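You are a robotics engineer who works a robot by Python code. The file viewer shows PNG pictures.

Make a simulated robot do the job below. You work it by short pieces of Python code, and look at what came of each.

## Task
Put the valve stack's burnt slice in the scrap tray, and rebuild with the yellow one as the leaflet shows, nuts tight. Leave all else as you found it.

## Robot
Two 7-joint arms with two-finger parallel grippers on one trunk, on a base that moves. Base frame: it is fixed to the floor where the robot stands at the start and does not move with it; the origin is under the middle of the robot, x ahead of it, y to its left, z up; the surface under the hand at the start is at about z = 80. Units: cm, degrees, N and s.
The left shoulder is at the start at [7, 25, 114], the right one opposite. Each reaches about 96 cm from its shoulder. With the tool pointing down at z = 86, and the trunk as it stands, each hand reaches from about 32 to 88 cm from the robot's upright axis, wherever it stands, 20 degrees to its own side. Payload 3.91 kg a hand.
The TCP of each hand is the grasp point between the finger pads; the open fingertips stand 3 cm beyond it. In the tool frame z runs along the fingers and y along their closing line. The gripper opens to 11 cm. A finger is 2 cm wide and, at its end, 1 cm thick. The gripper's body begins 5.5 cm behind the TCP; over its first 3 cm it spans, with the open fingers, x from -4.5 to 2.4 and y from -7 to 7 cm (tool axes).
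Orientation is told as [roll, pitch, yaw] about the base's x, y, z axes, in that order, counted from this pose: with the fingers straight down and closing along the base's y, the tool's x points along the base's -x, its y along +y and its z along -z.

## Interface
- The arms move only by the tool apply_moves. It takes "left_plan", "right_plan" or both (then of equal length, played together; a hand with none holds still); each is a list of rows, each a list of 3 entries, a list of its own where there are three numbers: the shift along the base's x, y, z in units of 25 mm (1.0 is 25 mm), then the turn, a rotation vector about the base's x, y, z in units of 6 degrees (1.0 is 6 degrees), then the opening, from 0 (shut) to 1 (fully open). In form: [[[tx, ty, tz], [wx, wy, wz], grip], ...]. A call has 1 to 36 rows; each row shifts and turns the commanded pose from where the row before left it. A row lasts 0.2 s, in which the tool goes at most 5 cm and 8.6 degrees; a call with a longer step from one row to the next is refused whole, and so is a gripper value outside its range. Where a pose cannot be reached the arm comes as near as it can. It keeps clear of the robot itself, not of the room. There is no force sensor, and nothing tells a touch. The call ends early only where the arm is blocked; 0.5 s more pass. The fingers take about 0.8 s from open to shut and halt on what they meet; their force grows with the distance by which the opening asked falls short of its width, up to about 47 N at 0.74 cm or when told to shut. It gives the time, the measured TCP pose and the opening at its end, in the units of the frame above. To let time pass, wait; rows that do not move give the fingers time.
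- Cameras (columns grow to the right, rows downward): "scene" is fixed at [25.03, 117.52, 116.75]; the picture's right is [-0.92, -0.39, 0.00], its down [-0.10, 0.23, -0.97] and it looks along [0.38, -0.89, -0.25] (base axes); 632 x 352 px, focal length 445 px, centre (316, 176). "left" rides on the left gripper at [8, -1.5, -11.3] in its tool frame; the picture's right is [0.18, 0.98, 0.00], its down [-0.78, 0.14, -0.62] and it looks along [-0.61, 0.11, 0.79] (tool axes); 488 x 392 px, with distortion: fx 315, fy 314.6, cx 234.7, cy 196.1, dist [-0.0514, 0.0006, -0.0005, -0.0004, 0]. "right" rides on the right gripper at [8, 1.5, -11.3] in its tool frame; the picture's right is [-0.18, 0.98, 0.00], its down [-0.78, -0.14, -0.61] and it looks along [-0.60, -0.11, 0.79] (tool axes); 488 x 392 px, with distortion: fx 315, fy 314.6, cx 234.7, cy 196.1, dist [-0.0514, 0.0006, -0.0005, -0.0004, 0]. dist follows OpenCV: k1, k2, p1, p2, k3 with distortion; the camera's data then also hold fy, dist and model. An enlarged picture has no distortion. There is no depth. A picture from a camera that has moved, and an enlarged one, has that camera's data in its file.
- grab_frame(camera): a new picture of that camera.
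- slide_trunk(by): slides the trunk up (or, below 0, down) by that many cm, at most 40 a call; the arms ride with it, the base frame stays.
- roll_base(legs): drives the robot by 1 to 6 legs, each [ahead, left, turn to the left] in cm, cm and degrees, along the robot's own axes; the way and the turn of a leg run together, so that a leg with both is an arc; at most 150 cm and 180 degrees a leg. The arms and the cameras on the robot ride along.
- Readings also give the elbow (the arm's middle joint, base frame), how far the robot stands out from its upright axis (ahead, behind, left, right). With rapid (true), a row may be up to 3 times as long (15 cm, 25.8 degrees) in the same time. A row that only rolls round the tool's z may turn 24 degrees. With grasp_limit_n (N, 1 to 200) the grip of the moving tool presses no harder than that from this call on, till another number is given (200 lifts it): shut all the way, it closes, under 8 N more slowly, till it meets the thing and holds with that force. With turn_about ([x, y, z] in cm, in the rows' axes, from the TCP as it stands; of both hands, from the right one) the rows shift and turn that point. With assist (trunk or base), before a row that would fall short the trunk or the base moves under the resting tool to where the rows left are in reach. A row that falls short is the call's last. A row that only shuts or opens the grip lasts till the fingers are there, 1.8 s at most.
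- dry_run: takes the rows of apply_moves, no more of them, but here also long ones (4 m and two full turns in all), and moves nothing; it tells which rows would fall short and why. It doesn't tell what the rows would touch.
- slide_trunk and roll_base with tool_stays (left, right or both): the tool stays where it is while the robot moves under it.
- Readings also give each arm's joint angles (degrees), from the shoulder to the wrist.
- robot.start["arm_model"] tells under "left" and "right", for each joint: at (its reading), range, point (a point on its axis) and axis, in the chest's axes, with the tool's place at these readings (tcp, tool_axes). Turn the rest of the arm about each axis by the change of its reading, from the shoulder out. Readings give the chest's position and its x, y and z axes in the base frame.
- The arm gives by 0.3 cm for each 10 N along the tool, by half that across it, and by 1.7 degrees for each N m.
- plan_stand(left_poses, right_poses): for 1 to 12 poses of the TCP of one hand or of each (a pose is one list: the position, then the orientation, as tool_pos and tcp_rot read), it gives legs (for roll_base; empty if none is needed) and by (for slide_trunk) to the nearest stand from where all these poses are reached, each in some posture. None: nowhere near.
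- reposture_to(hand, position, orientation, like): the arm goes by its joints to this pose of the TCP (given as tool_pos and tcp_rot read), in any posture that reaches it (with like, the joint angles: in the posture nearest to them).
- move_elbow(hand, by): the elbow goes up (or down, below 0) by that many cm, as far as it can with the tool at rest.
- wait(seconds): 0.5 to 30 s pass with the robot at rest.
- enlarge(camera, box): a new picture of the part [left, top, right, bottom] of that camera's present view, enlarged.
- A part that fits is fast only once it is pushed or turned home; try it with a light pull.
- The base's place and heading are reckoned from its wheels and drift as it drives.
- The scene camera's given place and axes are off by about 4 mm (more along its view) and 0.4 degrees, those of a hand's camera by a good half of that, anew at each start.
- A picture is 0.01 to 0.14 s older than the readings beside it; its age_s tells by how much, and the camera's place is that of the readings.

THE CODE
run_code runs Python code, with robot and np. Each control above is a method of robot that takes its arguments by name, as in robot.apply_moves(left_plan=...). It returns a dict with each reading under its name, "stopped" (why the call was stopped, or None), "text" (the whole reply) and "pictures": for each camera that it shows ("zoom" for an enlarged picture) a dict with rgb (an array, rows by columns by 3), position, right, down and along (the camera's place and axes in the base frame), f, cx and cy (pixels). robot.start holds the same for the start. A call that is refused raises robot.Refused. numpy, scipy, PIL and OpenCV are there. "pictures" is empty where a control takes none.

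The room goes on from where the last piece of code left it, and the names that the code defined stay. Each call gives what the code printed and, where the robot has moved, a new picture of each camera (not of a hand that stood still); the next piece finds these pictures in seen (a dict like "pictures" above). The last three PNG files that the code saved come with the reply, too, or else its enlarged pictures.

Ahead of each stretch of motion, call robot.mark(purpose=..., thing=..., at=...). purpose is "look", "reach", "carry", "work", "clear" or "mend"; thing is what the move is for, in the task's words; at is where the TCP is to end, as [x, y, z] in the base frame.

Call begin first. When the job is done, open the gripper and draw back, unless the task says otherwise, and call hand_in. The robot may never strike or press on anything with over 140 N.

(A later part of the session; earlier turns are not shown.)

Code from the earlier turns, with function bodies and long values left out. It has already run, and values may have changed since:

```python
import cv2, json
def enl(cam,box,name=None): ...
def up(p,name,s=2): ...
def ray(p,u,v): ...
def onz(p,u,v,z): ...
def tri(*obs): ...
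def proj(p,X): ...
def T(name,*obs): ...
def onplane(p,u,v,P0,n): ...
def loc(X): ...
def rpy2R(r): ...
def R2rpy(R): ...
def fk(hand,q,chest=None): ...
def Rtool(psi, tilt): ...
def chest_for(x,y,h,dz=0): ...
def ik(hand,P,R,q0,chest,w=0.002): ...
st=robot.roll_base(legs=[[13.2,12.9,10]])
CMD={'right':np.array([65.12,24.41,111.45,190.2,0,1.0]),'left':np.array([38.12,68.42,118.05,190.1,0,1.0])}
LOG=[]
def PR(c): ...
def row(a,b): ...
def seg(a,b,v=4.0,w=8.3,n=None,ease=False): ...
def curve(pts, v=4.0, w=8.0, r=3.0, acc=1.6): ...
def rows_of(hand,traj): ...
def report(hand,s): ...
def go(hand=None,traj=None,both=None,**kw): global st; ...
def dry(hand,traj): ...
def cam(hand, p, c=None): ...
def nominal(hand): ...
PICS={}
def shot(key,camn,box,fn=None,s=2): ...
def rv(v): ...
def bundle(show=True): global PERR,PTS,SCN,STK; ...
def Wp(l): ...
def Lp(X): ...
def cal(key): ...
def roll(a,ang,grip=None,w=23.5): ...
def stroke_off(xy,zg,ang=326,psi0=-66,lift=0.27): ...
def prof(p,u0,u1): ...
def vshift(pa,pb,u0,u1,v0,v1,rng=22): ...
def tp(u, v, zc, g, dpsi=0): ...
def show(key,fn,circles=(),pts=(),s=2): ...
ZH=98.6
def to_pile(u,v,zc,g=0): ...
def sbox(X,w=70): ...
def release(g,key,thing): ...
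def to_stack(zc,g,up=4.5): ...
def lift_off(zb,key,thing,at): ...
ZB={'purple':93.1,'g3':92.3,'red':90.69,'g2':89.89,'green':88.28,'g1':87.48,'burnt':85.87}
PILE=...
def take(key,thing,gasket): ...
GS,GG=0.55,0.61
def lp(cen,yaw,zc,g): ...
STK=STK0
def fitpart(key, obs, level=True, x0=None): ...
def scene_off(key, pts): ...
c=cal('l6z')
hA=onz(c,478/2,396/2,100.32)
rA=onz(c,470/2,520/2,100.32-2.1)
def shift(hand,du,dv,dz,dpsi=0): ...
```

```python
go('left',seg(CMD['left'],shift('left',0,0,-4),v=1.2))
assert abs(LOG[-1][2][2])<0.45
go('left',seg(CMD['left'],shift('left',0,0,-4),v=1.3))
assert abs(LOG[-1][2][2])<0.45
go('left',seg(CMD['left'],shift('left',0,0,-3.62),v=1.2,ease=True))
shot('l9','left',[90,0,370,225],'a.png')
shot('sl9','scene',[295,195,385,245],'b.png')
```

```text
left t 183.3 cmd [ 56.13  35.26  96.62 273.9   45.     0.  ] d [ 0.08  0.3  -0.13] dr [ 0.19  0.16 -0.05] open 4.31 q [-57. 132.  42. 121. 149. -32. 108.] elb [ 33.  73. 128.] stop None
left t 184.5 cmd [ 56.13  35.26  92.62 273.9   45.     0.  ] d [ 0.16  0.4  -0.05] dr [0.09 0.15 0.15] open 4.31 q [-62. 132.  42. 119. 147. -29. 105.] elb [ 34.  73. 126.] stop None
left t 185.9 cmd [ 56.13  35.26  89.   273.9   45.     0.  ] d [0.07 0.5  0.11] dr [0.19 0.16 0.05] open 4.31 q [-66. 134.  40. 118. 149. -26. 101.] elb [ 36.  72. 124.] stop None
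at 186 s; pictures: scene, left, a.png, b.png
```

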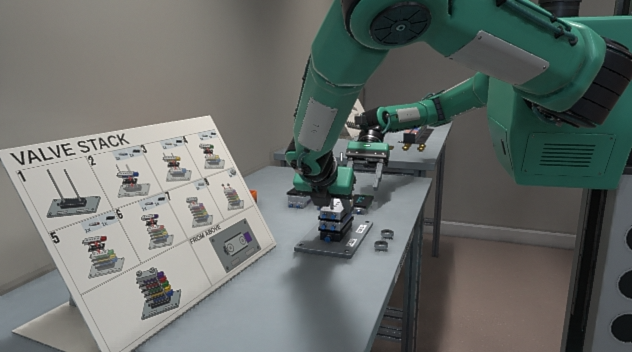

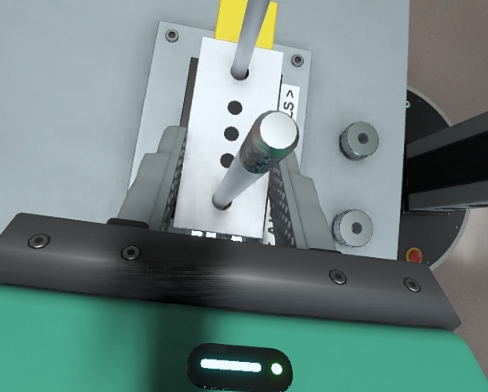

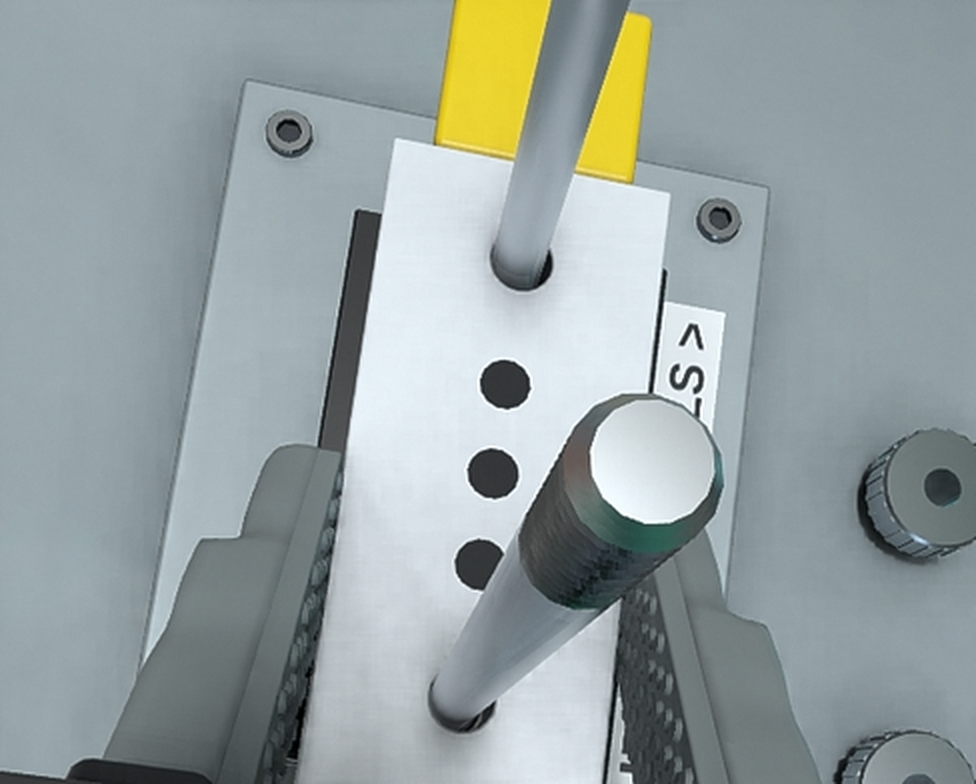

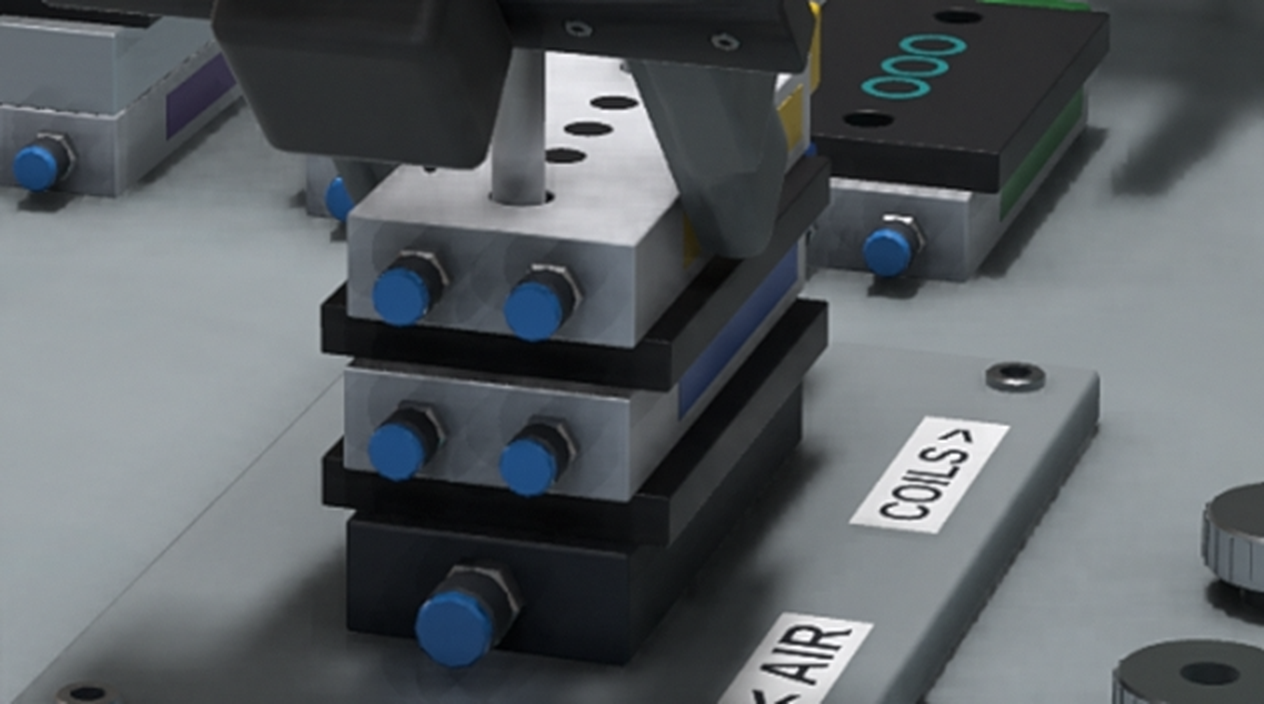

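```python
a=CMD['left'].copy();a[5]=0.6
park=np.array([35,58,115,268,40,0.6])
tr=[a]+curve([a,a+[-0.4,6,7,0,0,0],park],v=4,r=4)
robot.mark(purpose="clear",thing="yellow slice",at=list(park[:3]))
dry('left',tr); go('left',tr)
shot('s20','scene',[295,185,385,235],'b.png')
```

```text
14 every row is in reach
left t 189.9 cmd [ 35.   58.  115.  268.   40.    0.6] d [0.06 0.52 0.07] dr [ 0.01  0.15 -0.03] open 6.55 q [  -7.   77.   45.  124.  140. -109.  129.] elb [  8.  79. 106.] stop None
at 190 s; pictures: scene, left, b.png
```

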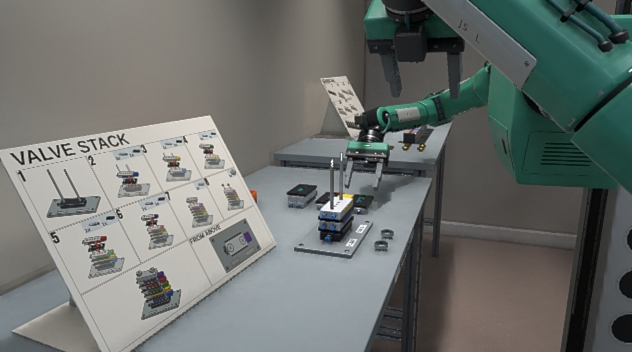

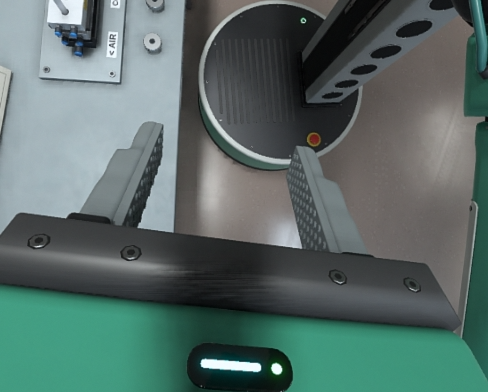

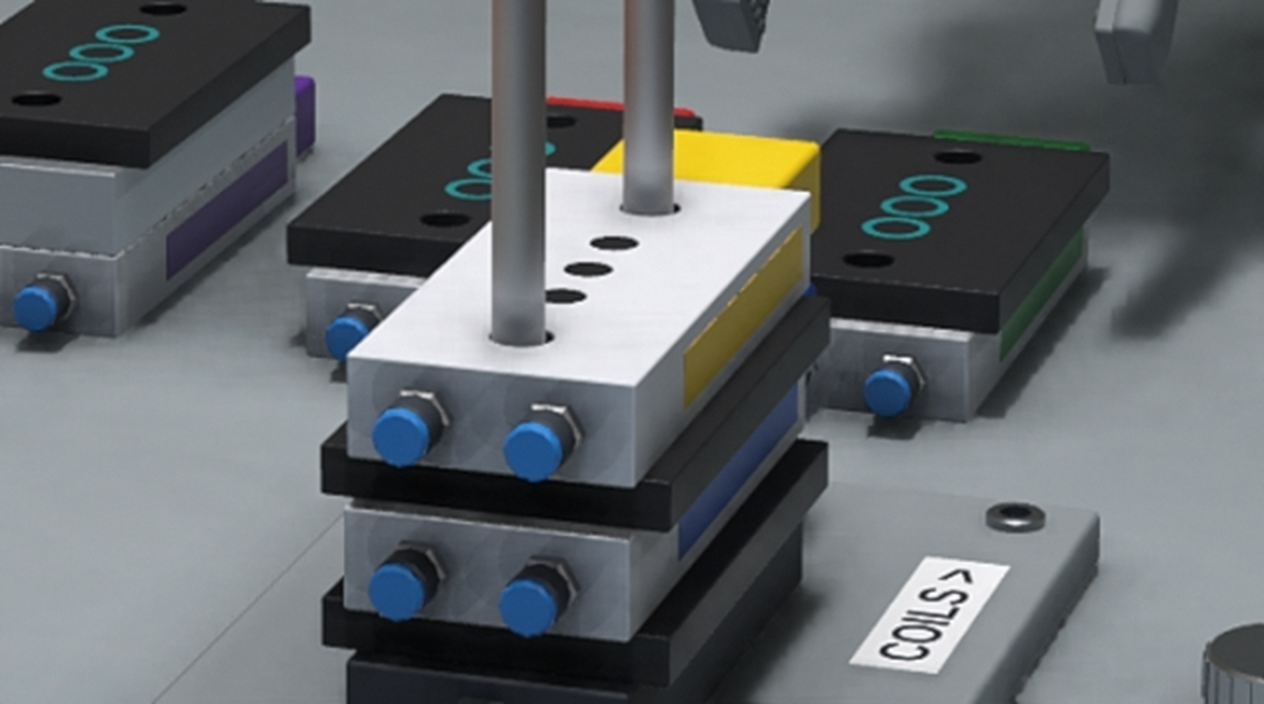

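```python
def match(k0,k1,box):
    a=cv2.cvtColor(PICS[k0]['rgb'],cv2.COLOR_RGB2GRAY);b=cv2.cvtColor(PICS[k1]['rgb'],cv2.COLOR_RGB2GRAY)
    x0,y0,x1,y1=box;r=cv2.matchTemplate(b,a[y0:y1,x0:x1],cv2.TM_CCOEFF_NORMED);_,m,_,l=cv2.minMaxLoc(r)
    return np.array([l[0]-x0,l[1]-y0]),round(m,2)
def zc_of(key): return ZB[key]+(-0.6 if key[0]=='g' and key!='green' else 0.3)
def fetch(key,thing,traj):
    gasket=key in('g1','g2','g3')
    robot.mark(purpose="reach",thing=thing,at=list(traj[-1][:3]))
    go('right',traj); shot('q_'+key,'right',[110,0,390,225],'c.png')
    d,m=match('p_'+key,'q_'+key,(150,60,255,370)); print('shift since release (px, 33 per cm)',d,m)
    assert np.abs(d).max()<14 and m>0.7
    a=CMD['right'].copy();a[5]=0
    hv=tp(0,0,zc_of(key)+ZH-ZB[key],0); u,v,_=PILE[key]; dz=hv[2]-a[2]
    robot.mark(purpose="carry",thing=thing,at=list(tp(0,0,zc_of(key),0)[:3]))
    go('right',[a]); w=st['right_opening']; assert (5.1<w<5.5) if gasket else (4.15<w<4.5), w
    m=hv.copy(); m[:3]=Wp(Lp(hv[:3])+[u*0.35,v*(0.35 if u>10 else 0.5 if u>4 else 0.62),1.5])
    go('right',curve([a,a+[0,0,max(dz*0.35,5),0,0,0],m,hv+[0,0,1.0,0,0,0],hv],v=3.6,r=[3,4,1.0],acc=1.2))
    look(key+'1')
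def look(k):
    shot('i_'+k,'right',[110,0,390,225],'c.png'); shot('iz_'+k,'right',[205,170,267,220],'a.png'); shot('is_'+k,'scene',[308,135,358,163],'b.png')
e=tp(*PILE['g1'],0.6)
fetch('g1',"lower gasket",seg(CMD['right'],e,v=1.4,ease=True))
```

```text
right t 191.1 cmd [57.72  8.72 83.8  93.68 45.    0.6 ] d [0.41 0.13 0.1 ] dr [0.1  0.08 0.29] open 6.51 q [ 48.  60. -70. 124. -95.  47. -31.] elb [ 46. -39. 100.] stop None
shift since release (px, 33 per cm) [-2  3] 0.95
right t 192.1 cmd [57.72  8.72 83.8  93.68 45.    0.  ] d [ 0.34  0.21 -0.03] dr [-0.11  0.21  0.03] open 5.28 q [ 48.  59. -70. 124. -95.  47. -31.] elb [ 46. -39. 100.] stop None
right t 195.1 cmd [ 56.38  29.68 100.92  93.68  45.     0.  ] d [ 0.26  0.06 -0.03] dr [-0.11  0.21  0.23] open 5.28 q [  72.   27.  -70.  119. -102.   63.    5.] elb [ 61. -19. 104.] stop None
at 195 s; pictures: scene, right, c.png, a.png, b.png
```

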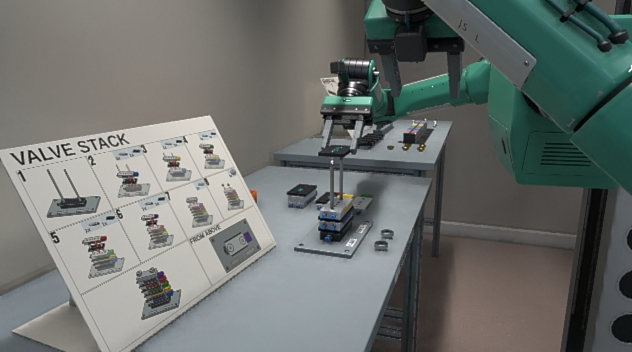

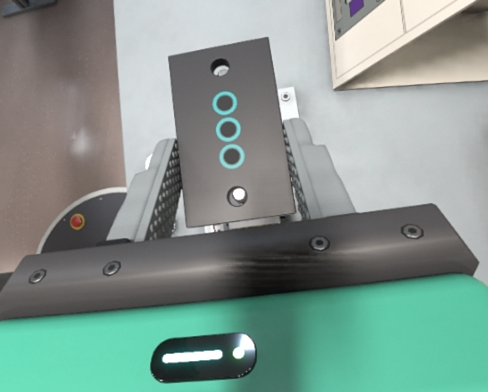

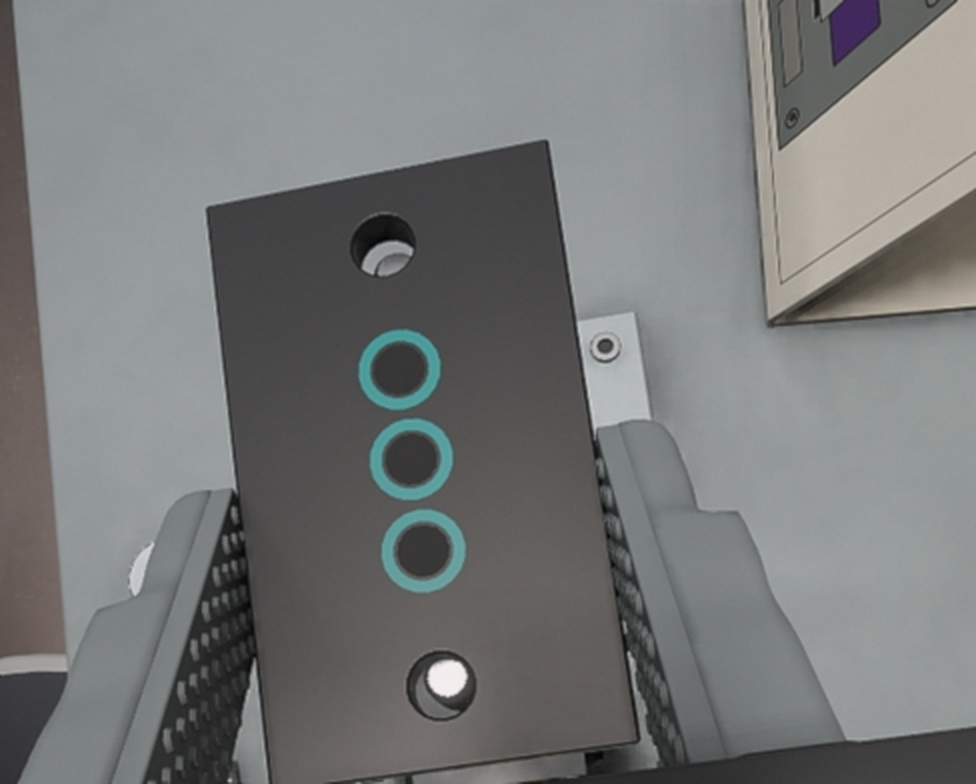

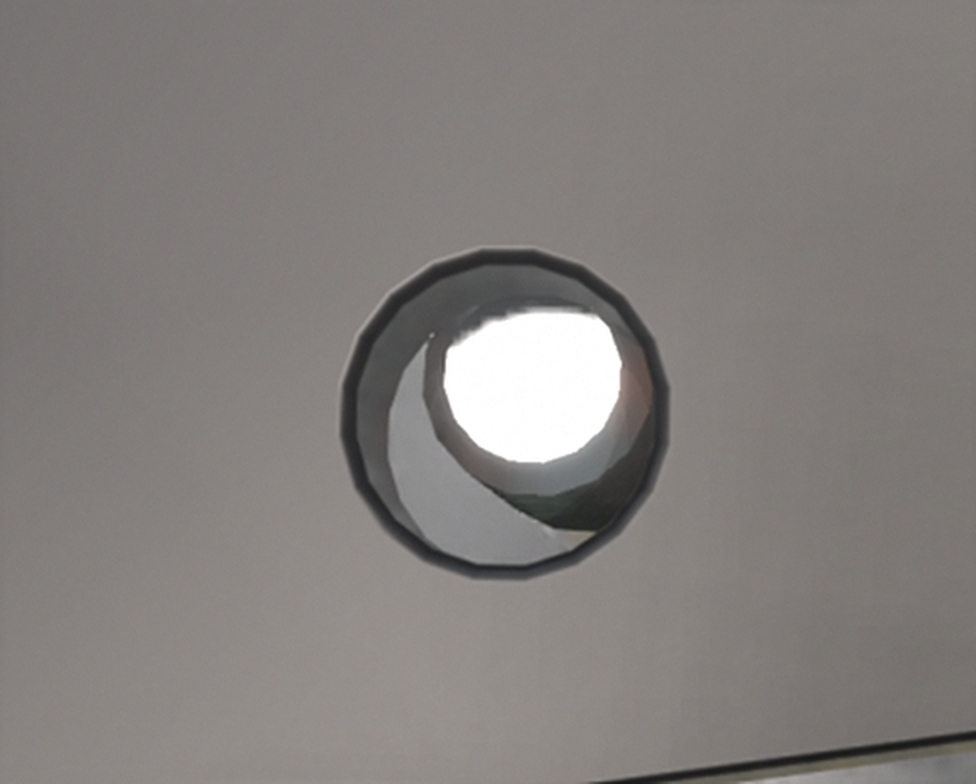

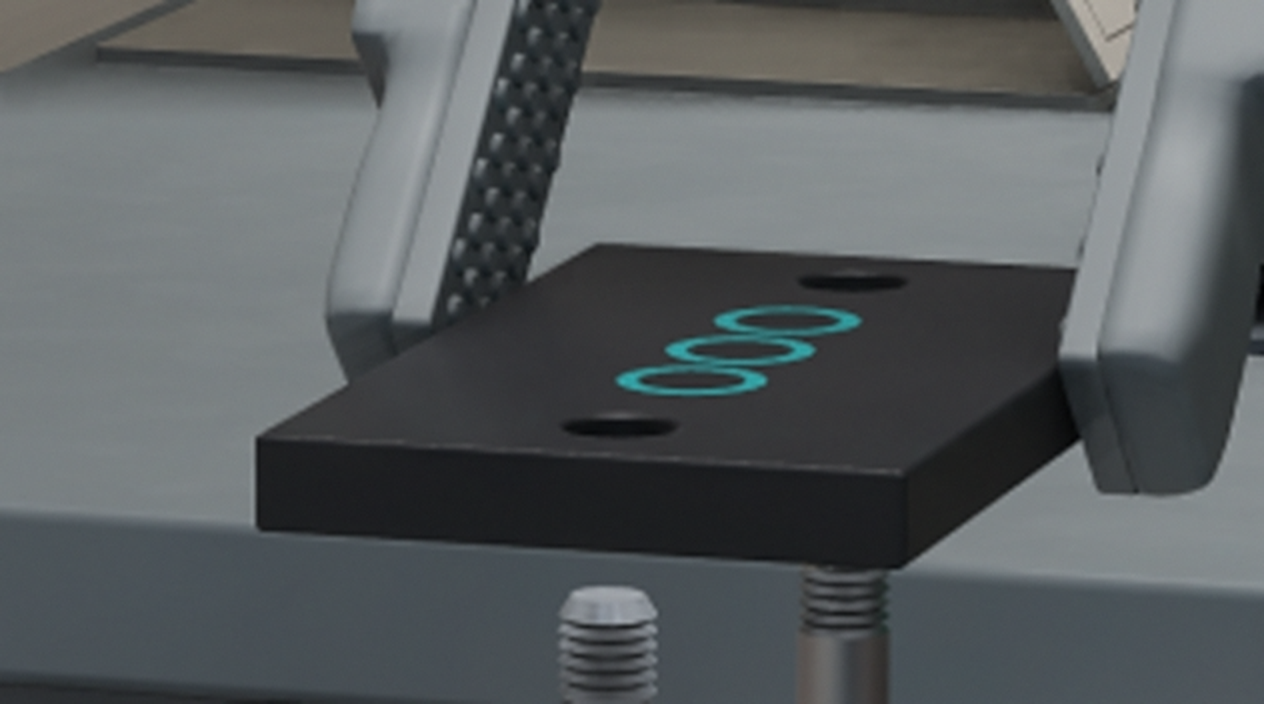

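```python
def offset(k,hole,rod,sA,sC,zfit=None):
    so,n=scene_off('is_'+k,[(3.4,)+sA,(-3.4,)+sC]); ztop=(so[0][2]+so[1][2])/2
    oA,oC=so[0][1]-0.007,so[1][1]+0.009
    c=cal('iz_'+k);hC=onz(c,hole[0]/2,hole[1]/2,ztop);rC=onz(c,rod[0]/2,rod[1]/2,98.2)
    d=(rv([0,0,STK[3]]).T@(rC-hC))[:2]
    dpsi=np.degrees((oA-oC)/6.8/0.96)
    # scene sees a shift along the part partly as height: correct the top's height for it
    ztop+=-d[1]*0.2
    hC=onz(c,hole[0]/2,hole[1]/2,ztop); d=(rv([0,0,STK[3]]).T@(rC-hC))[:2]
    print('top',round(ztop,2),so,'hand: rod-hole',d,'along n',round(d@n[:2],3),'scene',round(-oC,3),'dpsi',round(dpsi,2))
    return d,dpsi,ztop
d,dpsi,zt=offset('g11',(505,413),(533,373),(620,425),(852,282))
```

```text
top 99.56 [(3.4, np.float64(-0.078), np.float64(99.62)), (-3.4, np.float64(-0.045), np.float64(99.61))] hand: rod-hole [-0.03  0.29] along n 0.053 scene 0.036 dpsi -0.43
at 195 s; pictures: none, as the robot has not moved
```

```python
go('right',seg(CMD['right'],shift('right',-0.03,0.28,-0.35,-0.35),n=2)); look('g12')
```

```text
right t 196.4 cmd [ 56.33  29.96 100.57  93.33  45.     0.  ] d [ 0.3   0.07 -0.13] dr [-0.41  0.19 -0.12] open 5.28 q [  72.   26.  -70.  119. -103.   63.    6.] elb [ 60. -19. 103.] stop None
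at 196 s; pictures: scene, right, c.png, a.png, b.png
```

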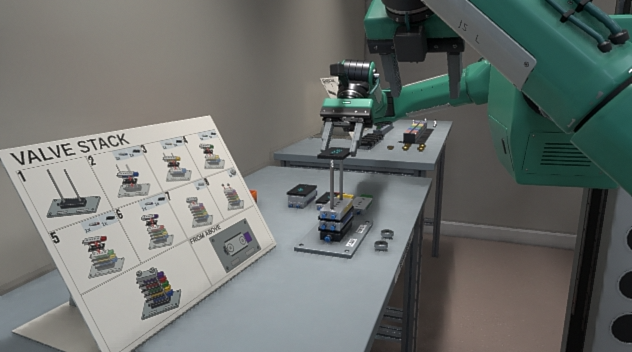

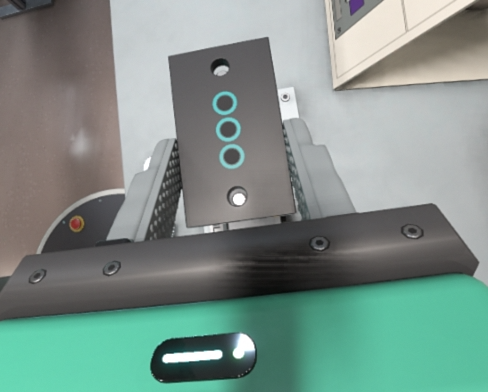

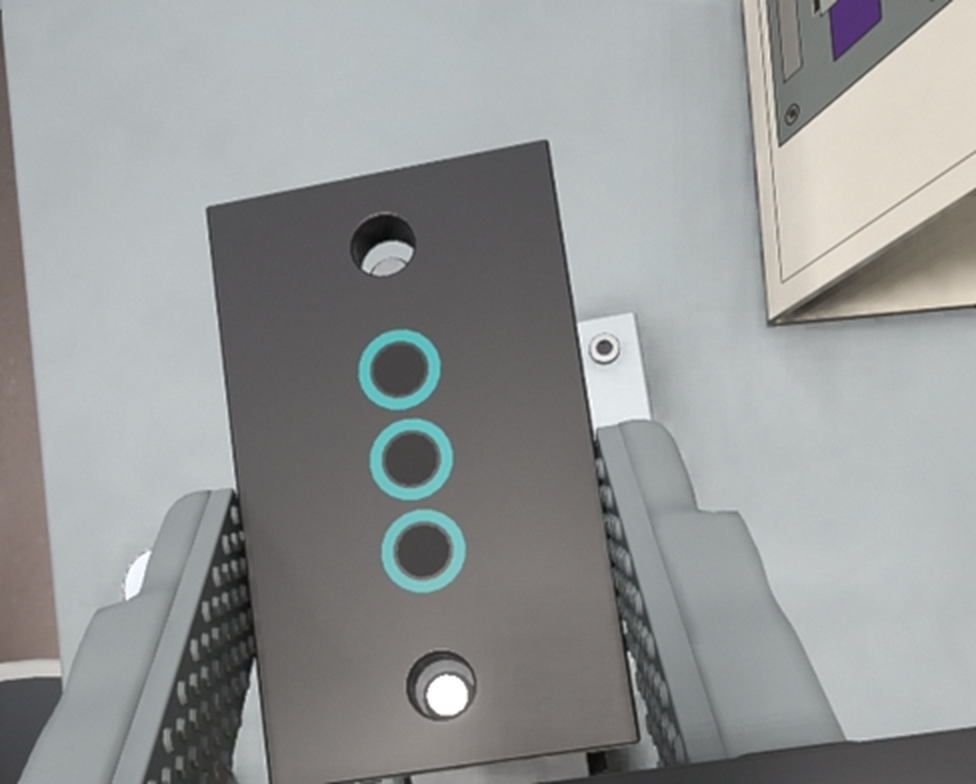

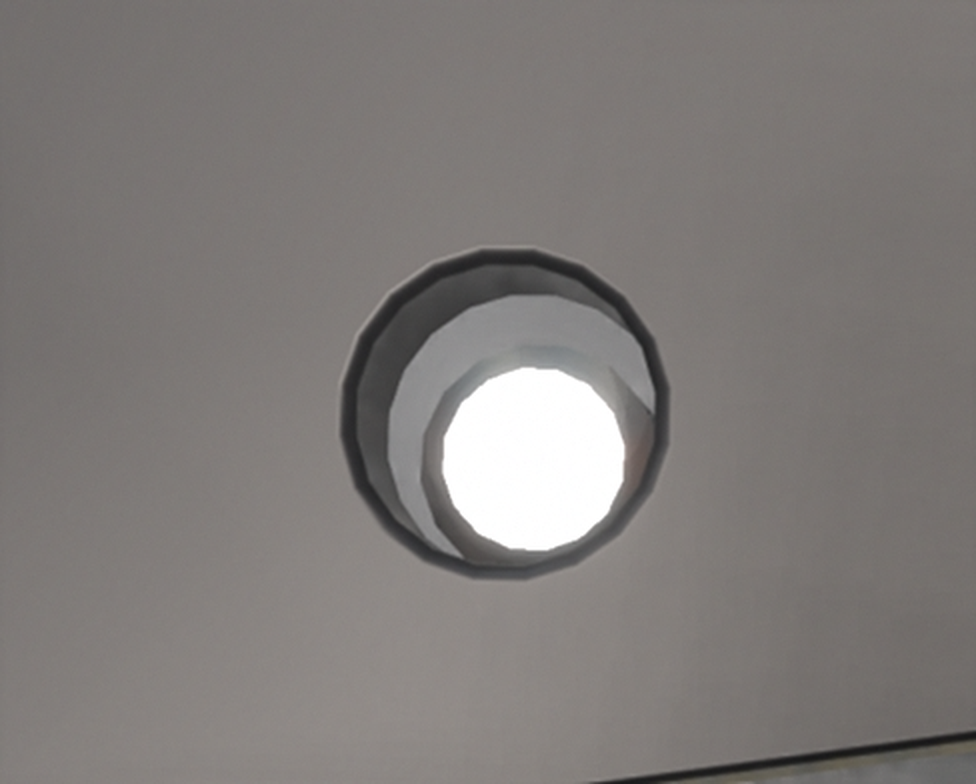

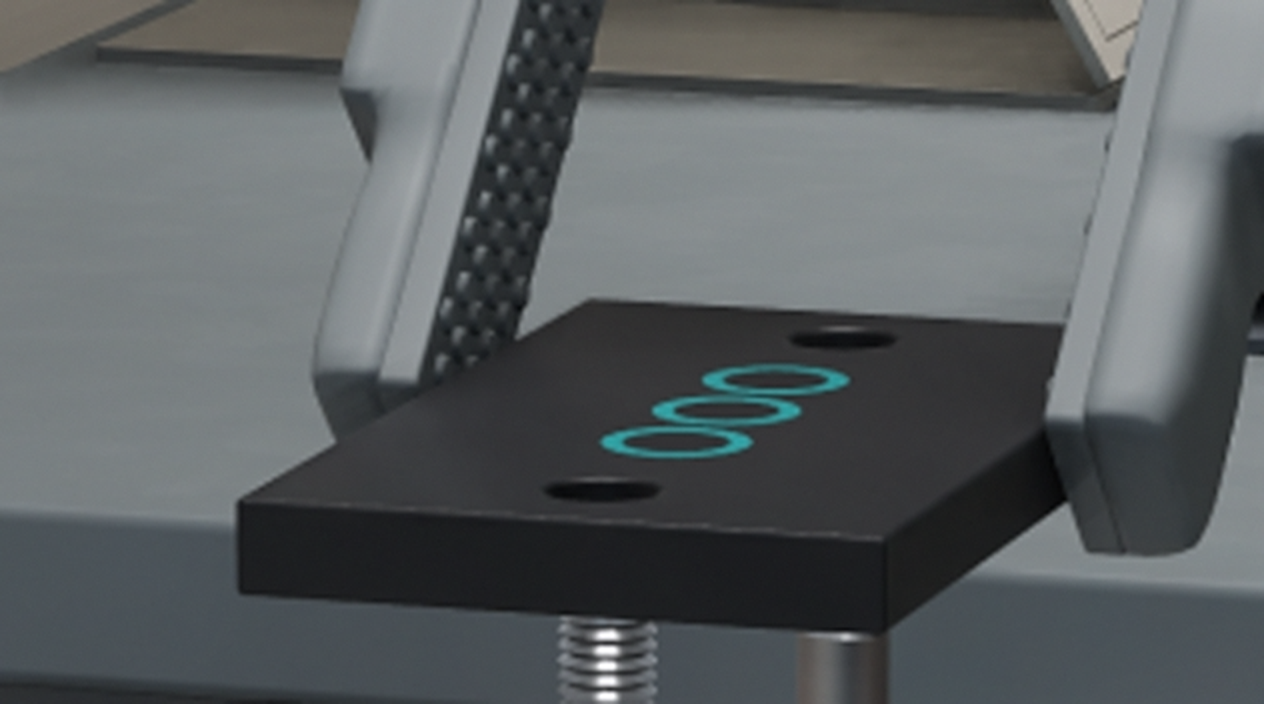

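```python
TH={'g1':.8,'g2':.8,'g3':.8,'green':1.6,'red':1.6,'purple':3.2}
def insert(key,k,du,dv,dpsi,ztop,first=1.1):
    a=CMD['right'].copy()
    t=[shift('right',du,dv,-0.12,dpsi)]; t+=seg(t[0],shift('right',du,dv,-first,dpsi),n=2)
    go('right',t); shot('j_'+key,'right',[110,0,390,225],'c.png')
    d,m=match('i_'+k,'j_'+key,(165,150,240,300) if key!='purple' else (90,5,270,70)); print('in-hand shift',d,m)
    assert np.abs(d).max()<=1 and LOG[-1][2][2]<0.35
    dz=ZB[key]+TH[key]+STK[2]-0.08-(ztop-first); print('rest',dz)
    go('right',seg(CMD['right'],shift('right',0,0,dz),v=1.7,ease=True))
    shot('k_'+key,'right',[110,0,390,225],'a.png'); shot('ks_'+key,'scene',sbox(Wp([0,0,ZB[key]]),90),'b.png')
    print('in-hand shift',match('i_'+k,'k_'+key,(110,85,150,200) if key!='purple' else (90,5,270,70)))
d,dpsi,zt=offset('g12',(505,413),(534,458),(602,489),(843,338))
insert('g1','g12',d[0],d[1],0.12,zt)
```

```text
top 99.12 [(3.4, np.float64(0.065), np.float64(99.1)), (-3.4, np.float64(0.028), np.float64(99.12))] hand: rod-hole [-0.02 -0.05] along n -0.03 scene -0.037 dpsi 0.18
right t 197.3 cmd [56.31 29.91 99.47 93.45 45.    0.  ] d [ 0.27  0.05 -0.13] dr [-0.32  0.27  0.03] open 5.28 q [  71.   27.  -71.  119. -104.   62.    5.] elb [ 61. -19. 103.] stop None
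in-hand shift [0 0] 1.0
rest -9.727468613628588
right t 199.4 cmd [56.31 29.91 89.74 93.45 45.    0.  ] d [0.31 0.03 0.17] dr [-0.11  0.14 -0.01] open 5.28 q [  62.   28.  -76.  117. -113.   56.    1.] elb [ 58. -20.  97.] stop None
in-hand shift (array([0, 0]), 0.97)
at 199 s; pictures: scene, right, c.png, a.png, b.png
```

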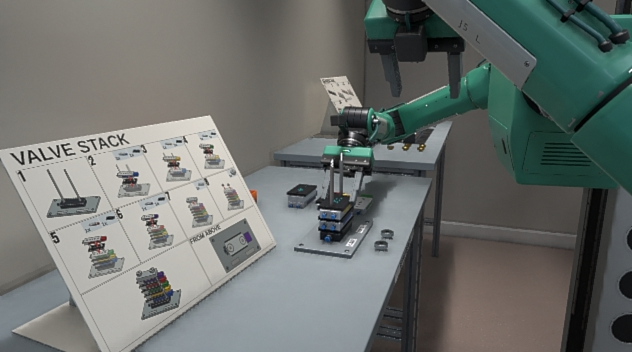

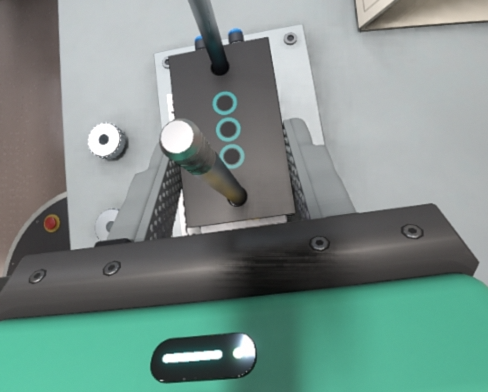

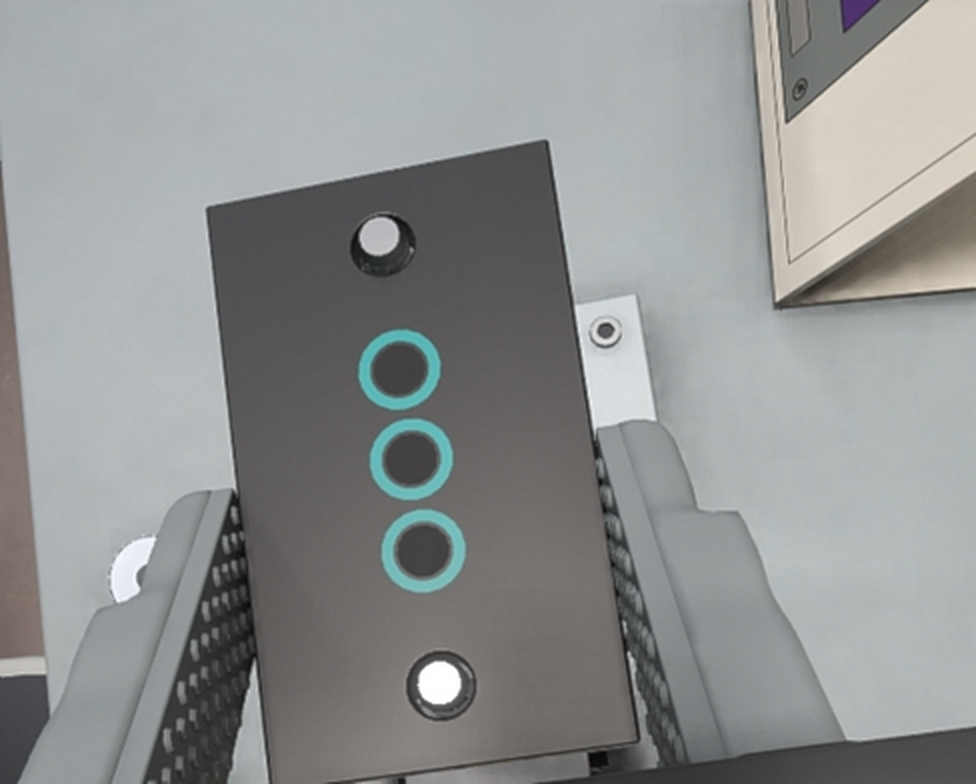

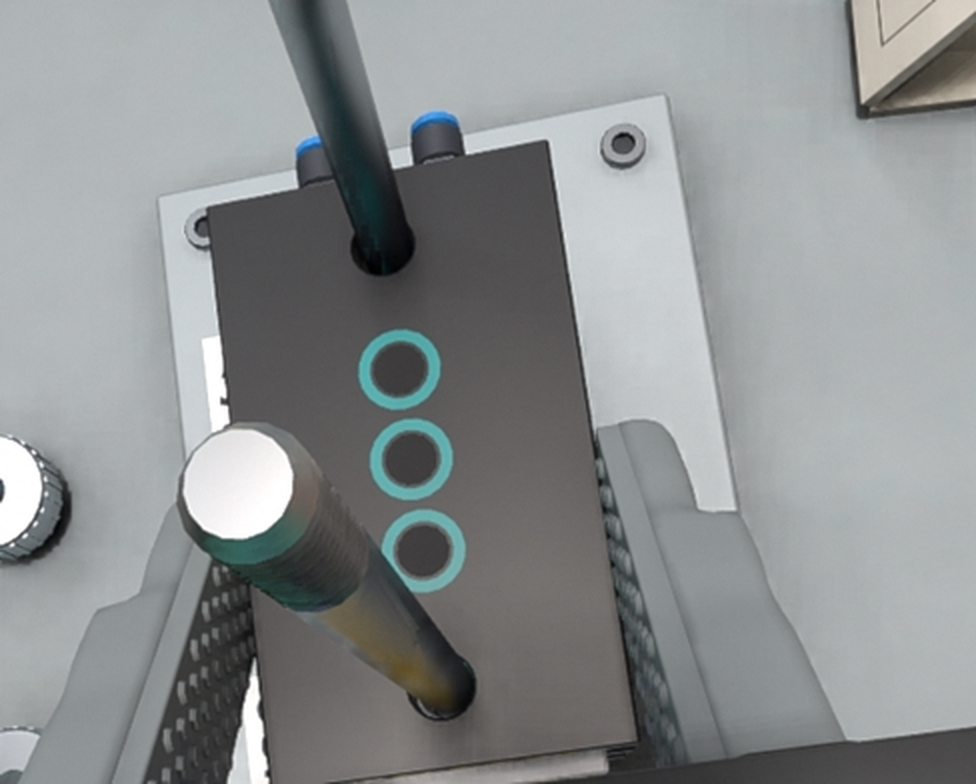

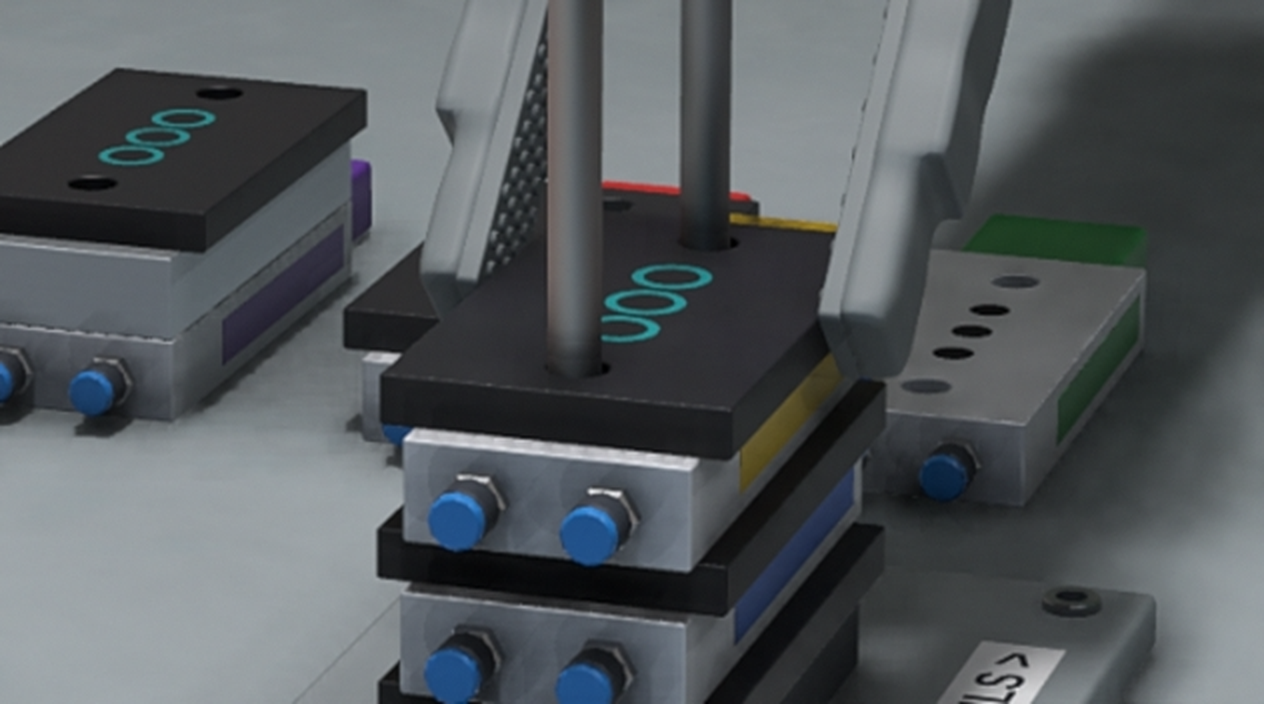

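```python
def from_stack(key,g):
    a=CMD['right'].copy(); e=tp(*PILE[key],g)
    m1=shift('right',0,-10,2.5); m1[3]=e[3]
    m2=e+[0,0,5.0,0,0,0]; m2[2]=max(m2[2],min(m1[2]-2,89.5))
    t=curve([a,m1,m2,e+[0,0,1.2,0,0,0],e],v=3.6,r=[2.5,2.5,0.5],acc=1.3)
    for x in t[1:]: x[5]=g
    return t
release(GG,'x',"lower gasket")
fetch('green',"green slice",from_stack('green',GS))
```

```text
right t 199.9 cmd [56.31 29.91 89.74 93.45 45.    0.61] d [ 0.1   0.06 -0.  ] dr [-0.2   0.06 -0.08] open 6.67 q [  62.   28.  -76.  117. -113.   56.    1.] elb [ 58. -20.  97.] stop None
right t 202.6 cmd [57.72  8.72 83.1  93.68 45.    0.55] d [ 0.37 -0.13 -0.05] dr [-0.21  0.13  0.16] open 6.09 q [ 51.  60. -74. 124. -94.  44. -32.] elb [ 46. -39. 101.] stop None
shift since release (px, 33 per cm) [-2 -7] 1.0
right t 203.6 cmd [57.72  8.72 83.1  93.68 45.    0.  ] d [ 0.36 -0.12 -0.03] dr [-0.32  0.26  0.2 ] open 4.32 q [ 51.  60. -74. 124. -94.  44. -32.] elb [ 46. -39. 101.] stop None
right t 206.7 cmd [ 56.38  29.68 101.82  93.68  45.     0.  ] d [ 0.31  0.09 -0.1 ] dr [ 0.2  -0.06  0.04] open 4.32 q [  76.   28.  -73.  119. -100.   60.    6.] elb [ 61. -20. 106.] stop None
at 207 s; pictures: scene, right, c.png, a.png, b.png
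```

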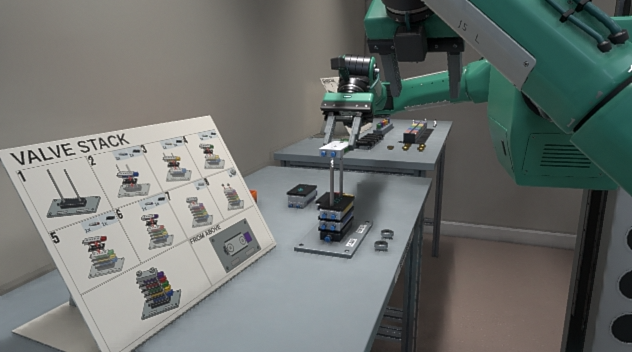

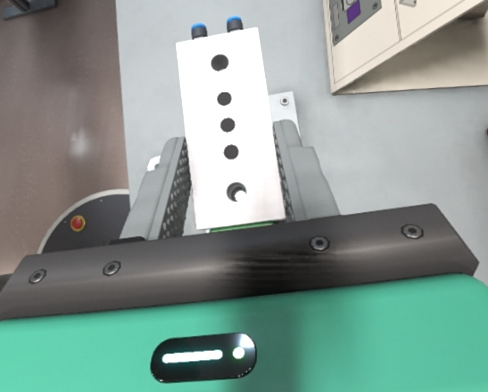

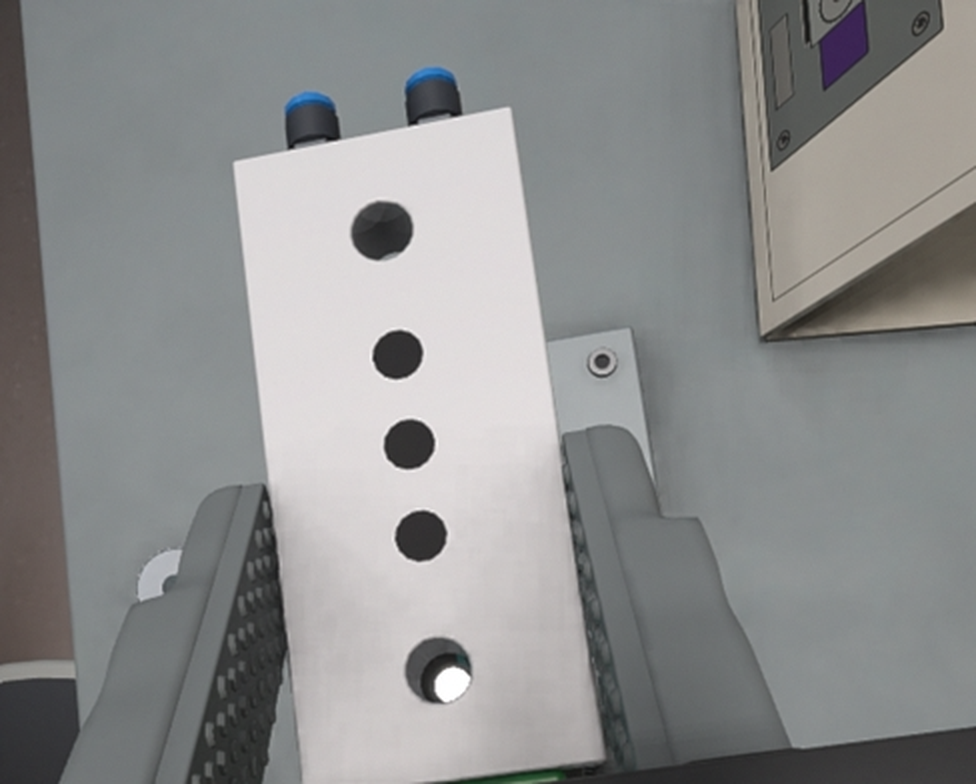

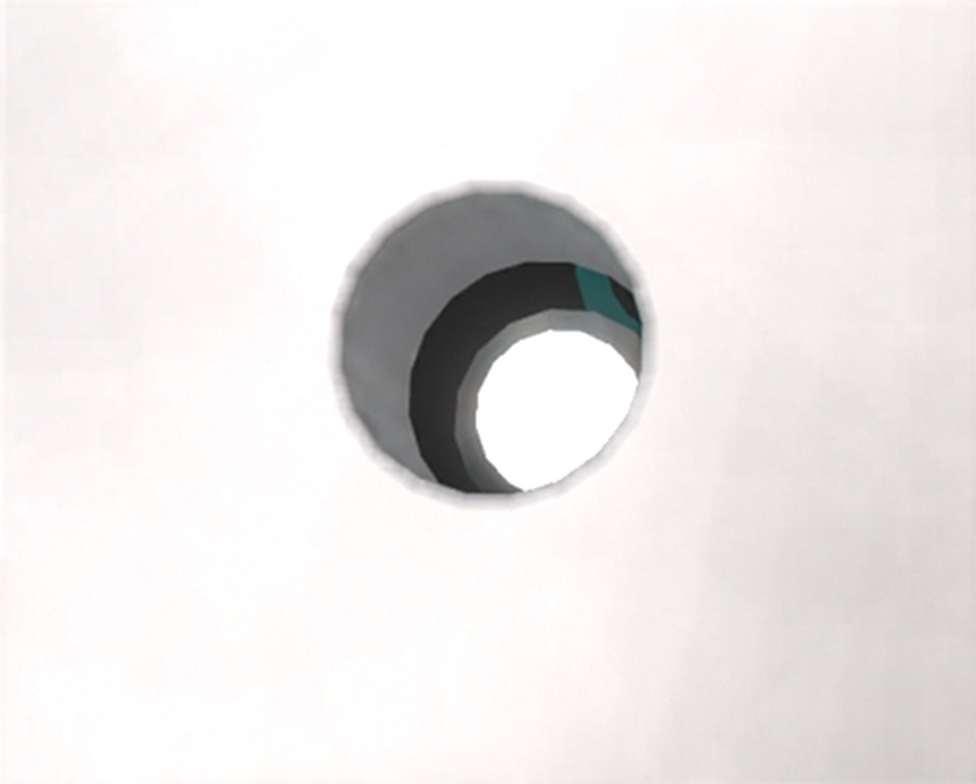

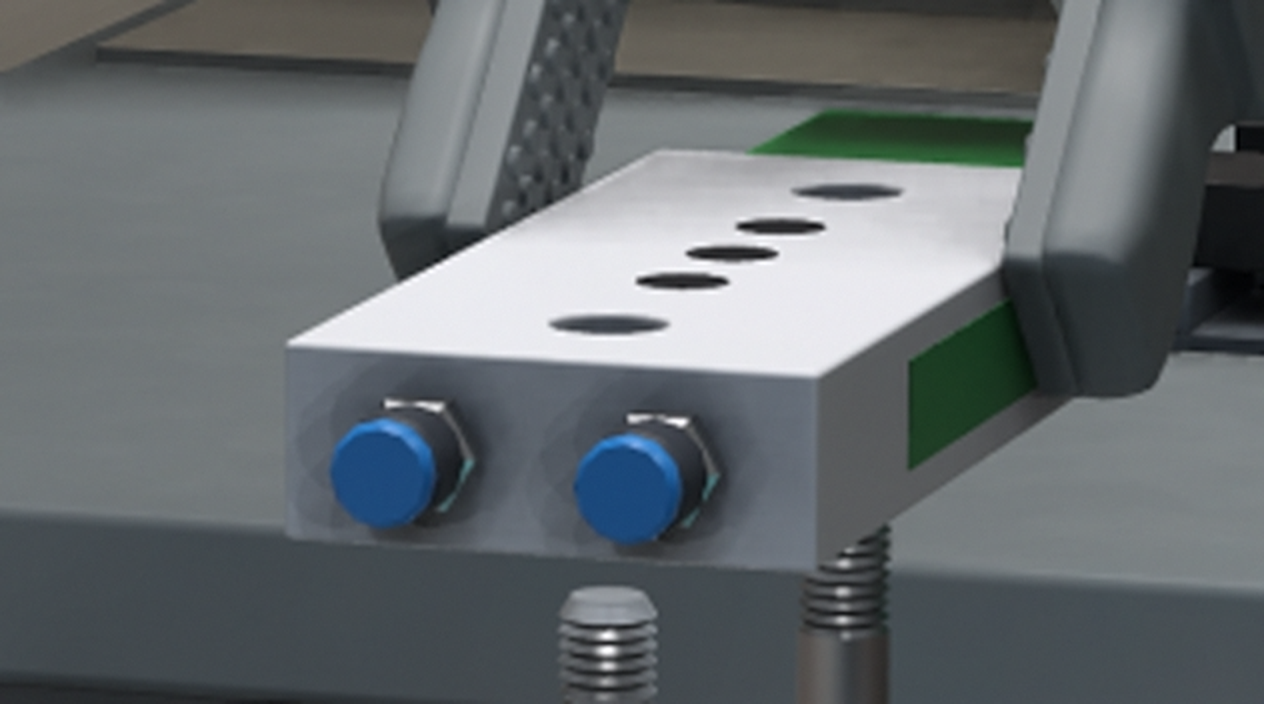

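```python
d,dpsi,zt=offset('green1',(494,343),(560,413),(608,324),(847,191))
assert np.abs(d).max()<0.09 and abs(dpsi)<0.3
insert('green','green1',d[0],d[1],dpsi*0.7,zt,first=1.4)
```

```text
top 100.41 [(3.4, np.float64(0.02), np.float64(100.43)), (-3.4, np.float64(0.003), np.float64(100.4))] hand: rod-hole [-0.02  0.02] along n -0.017 scene -0.012 dpsi 0.01
right t 207.6 cmd [ 56.35  29.7  100.42  93.69  45.     0.  ] d [ 0.35  0.16 -0.05] dr [ 0.1   0.08 -0.02] open 4.32 q [  75.   28.  -74.  119. -102.   60.    6.] elb [ 61. -20. 105.] stop None
in-hand shift [0 0] 1.0
rest -9.117886799344419
right t 209.5 cmd [56.35 29.7  91.3  93.69 45.    0.  ] d [0.26 0.01 0.13] dr [0.1  0.01 0.11] open 4.32 q [  66.   29.  -78.  118. -110.   54.    2.] elb [ 59. -21. 100.] stop None
in-hand shift (array([249,  52]), 0.85)
at 210 s; pictures: scene, right, c.png, a.png, b.png
```

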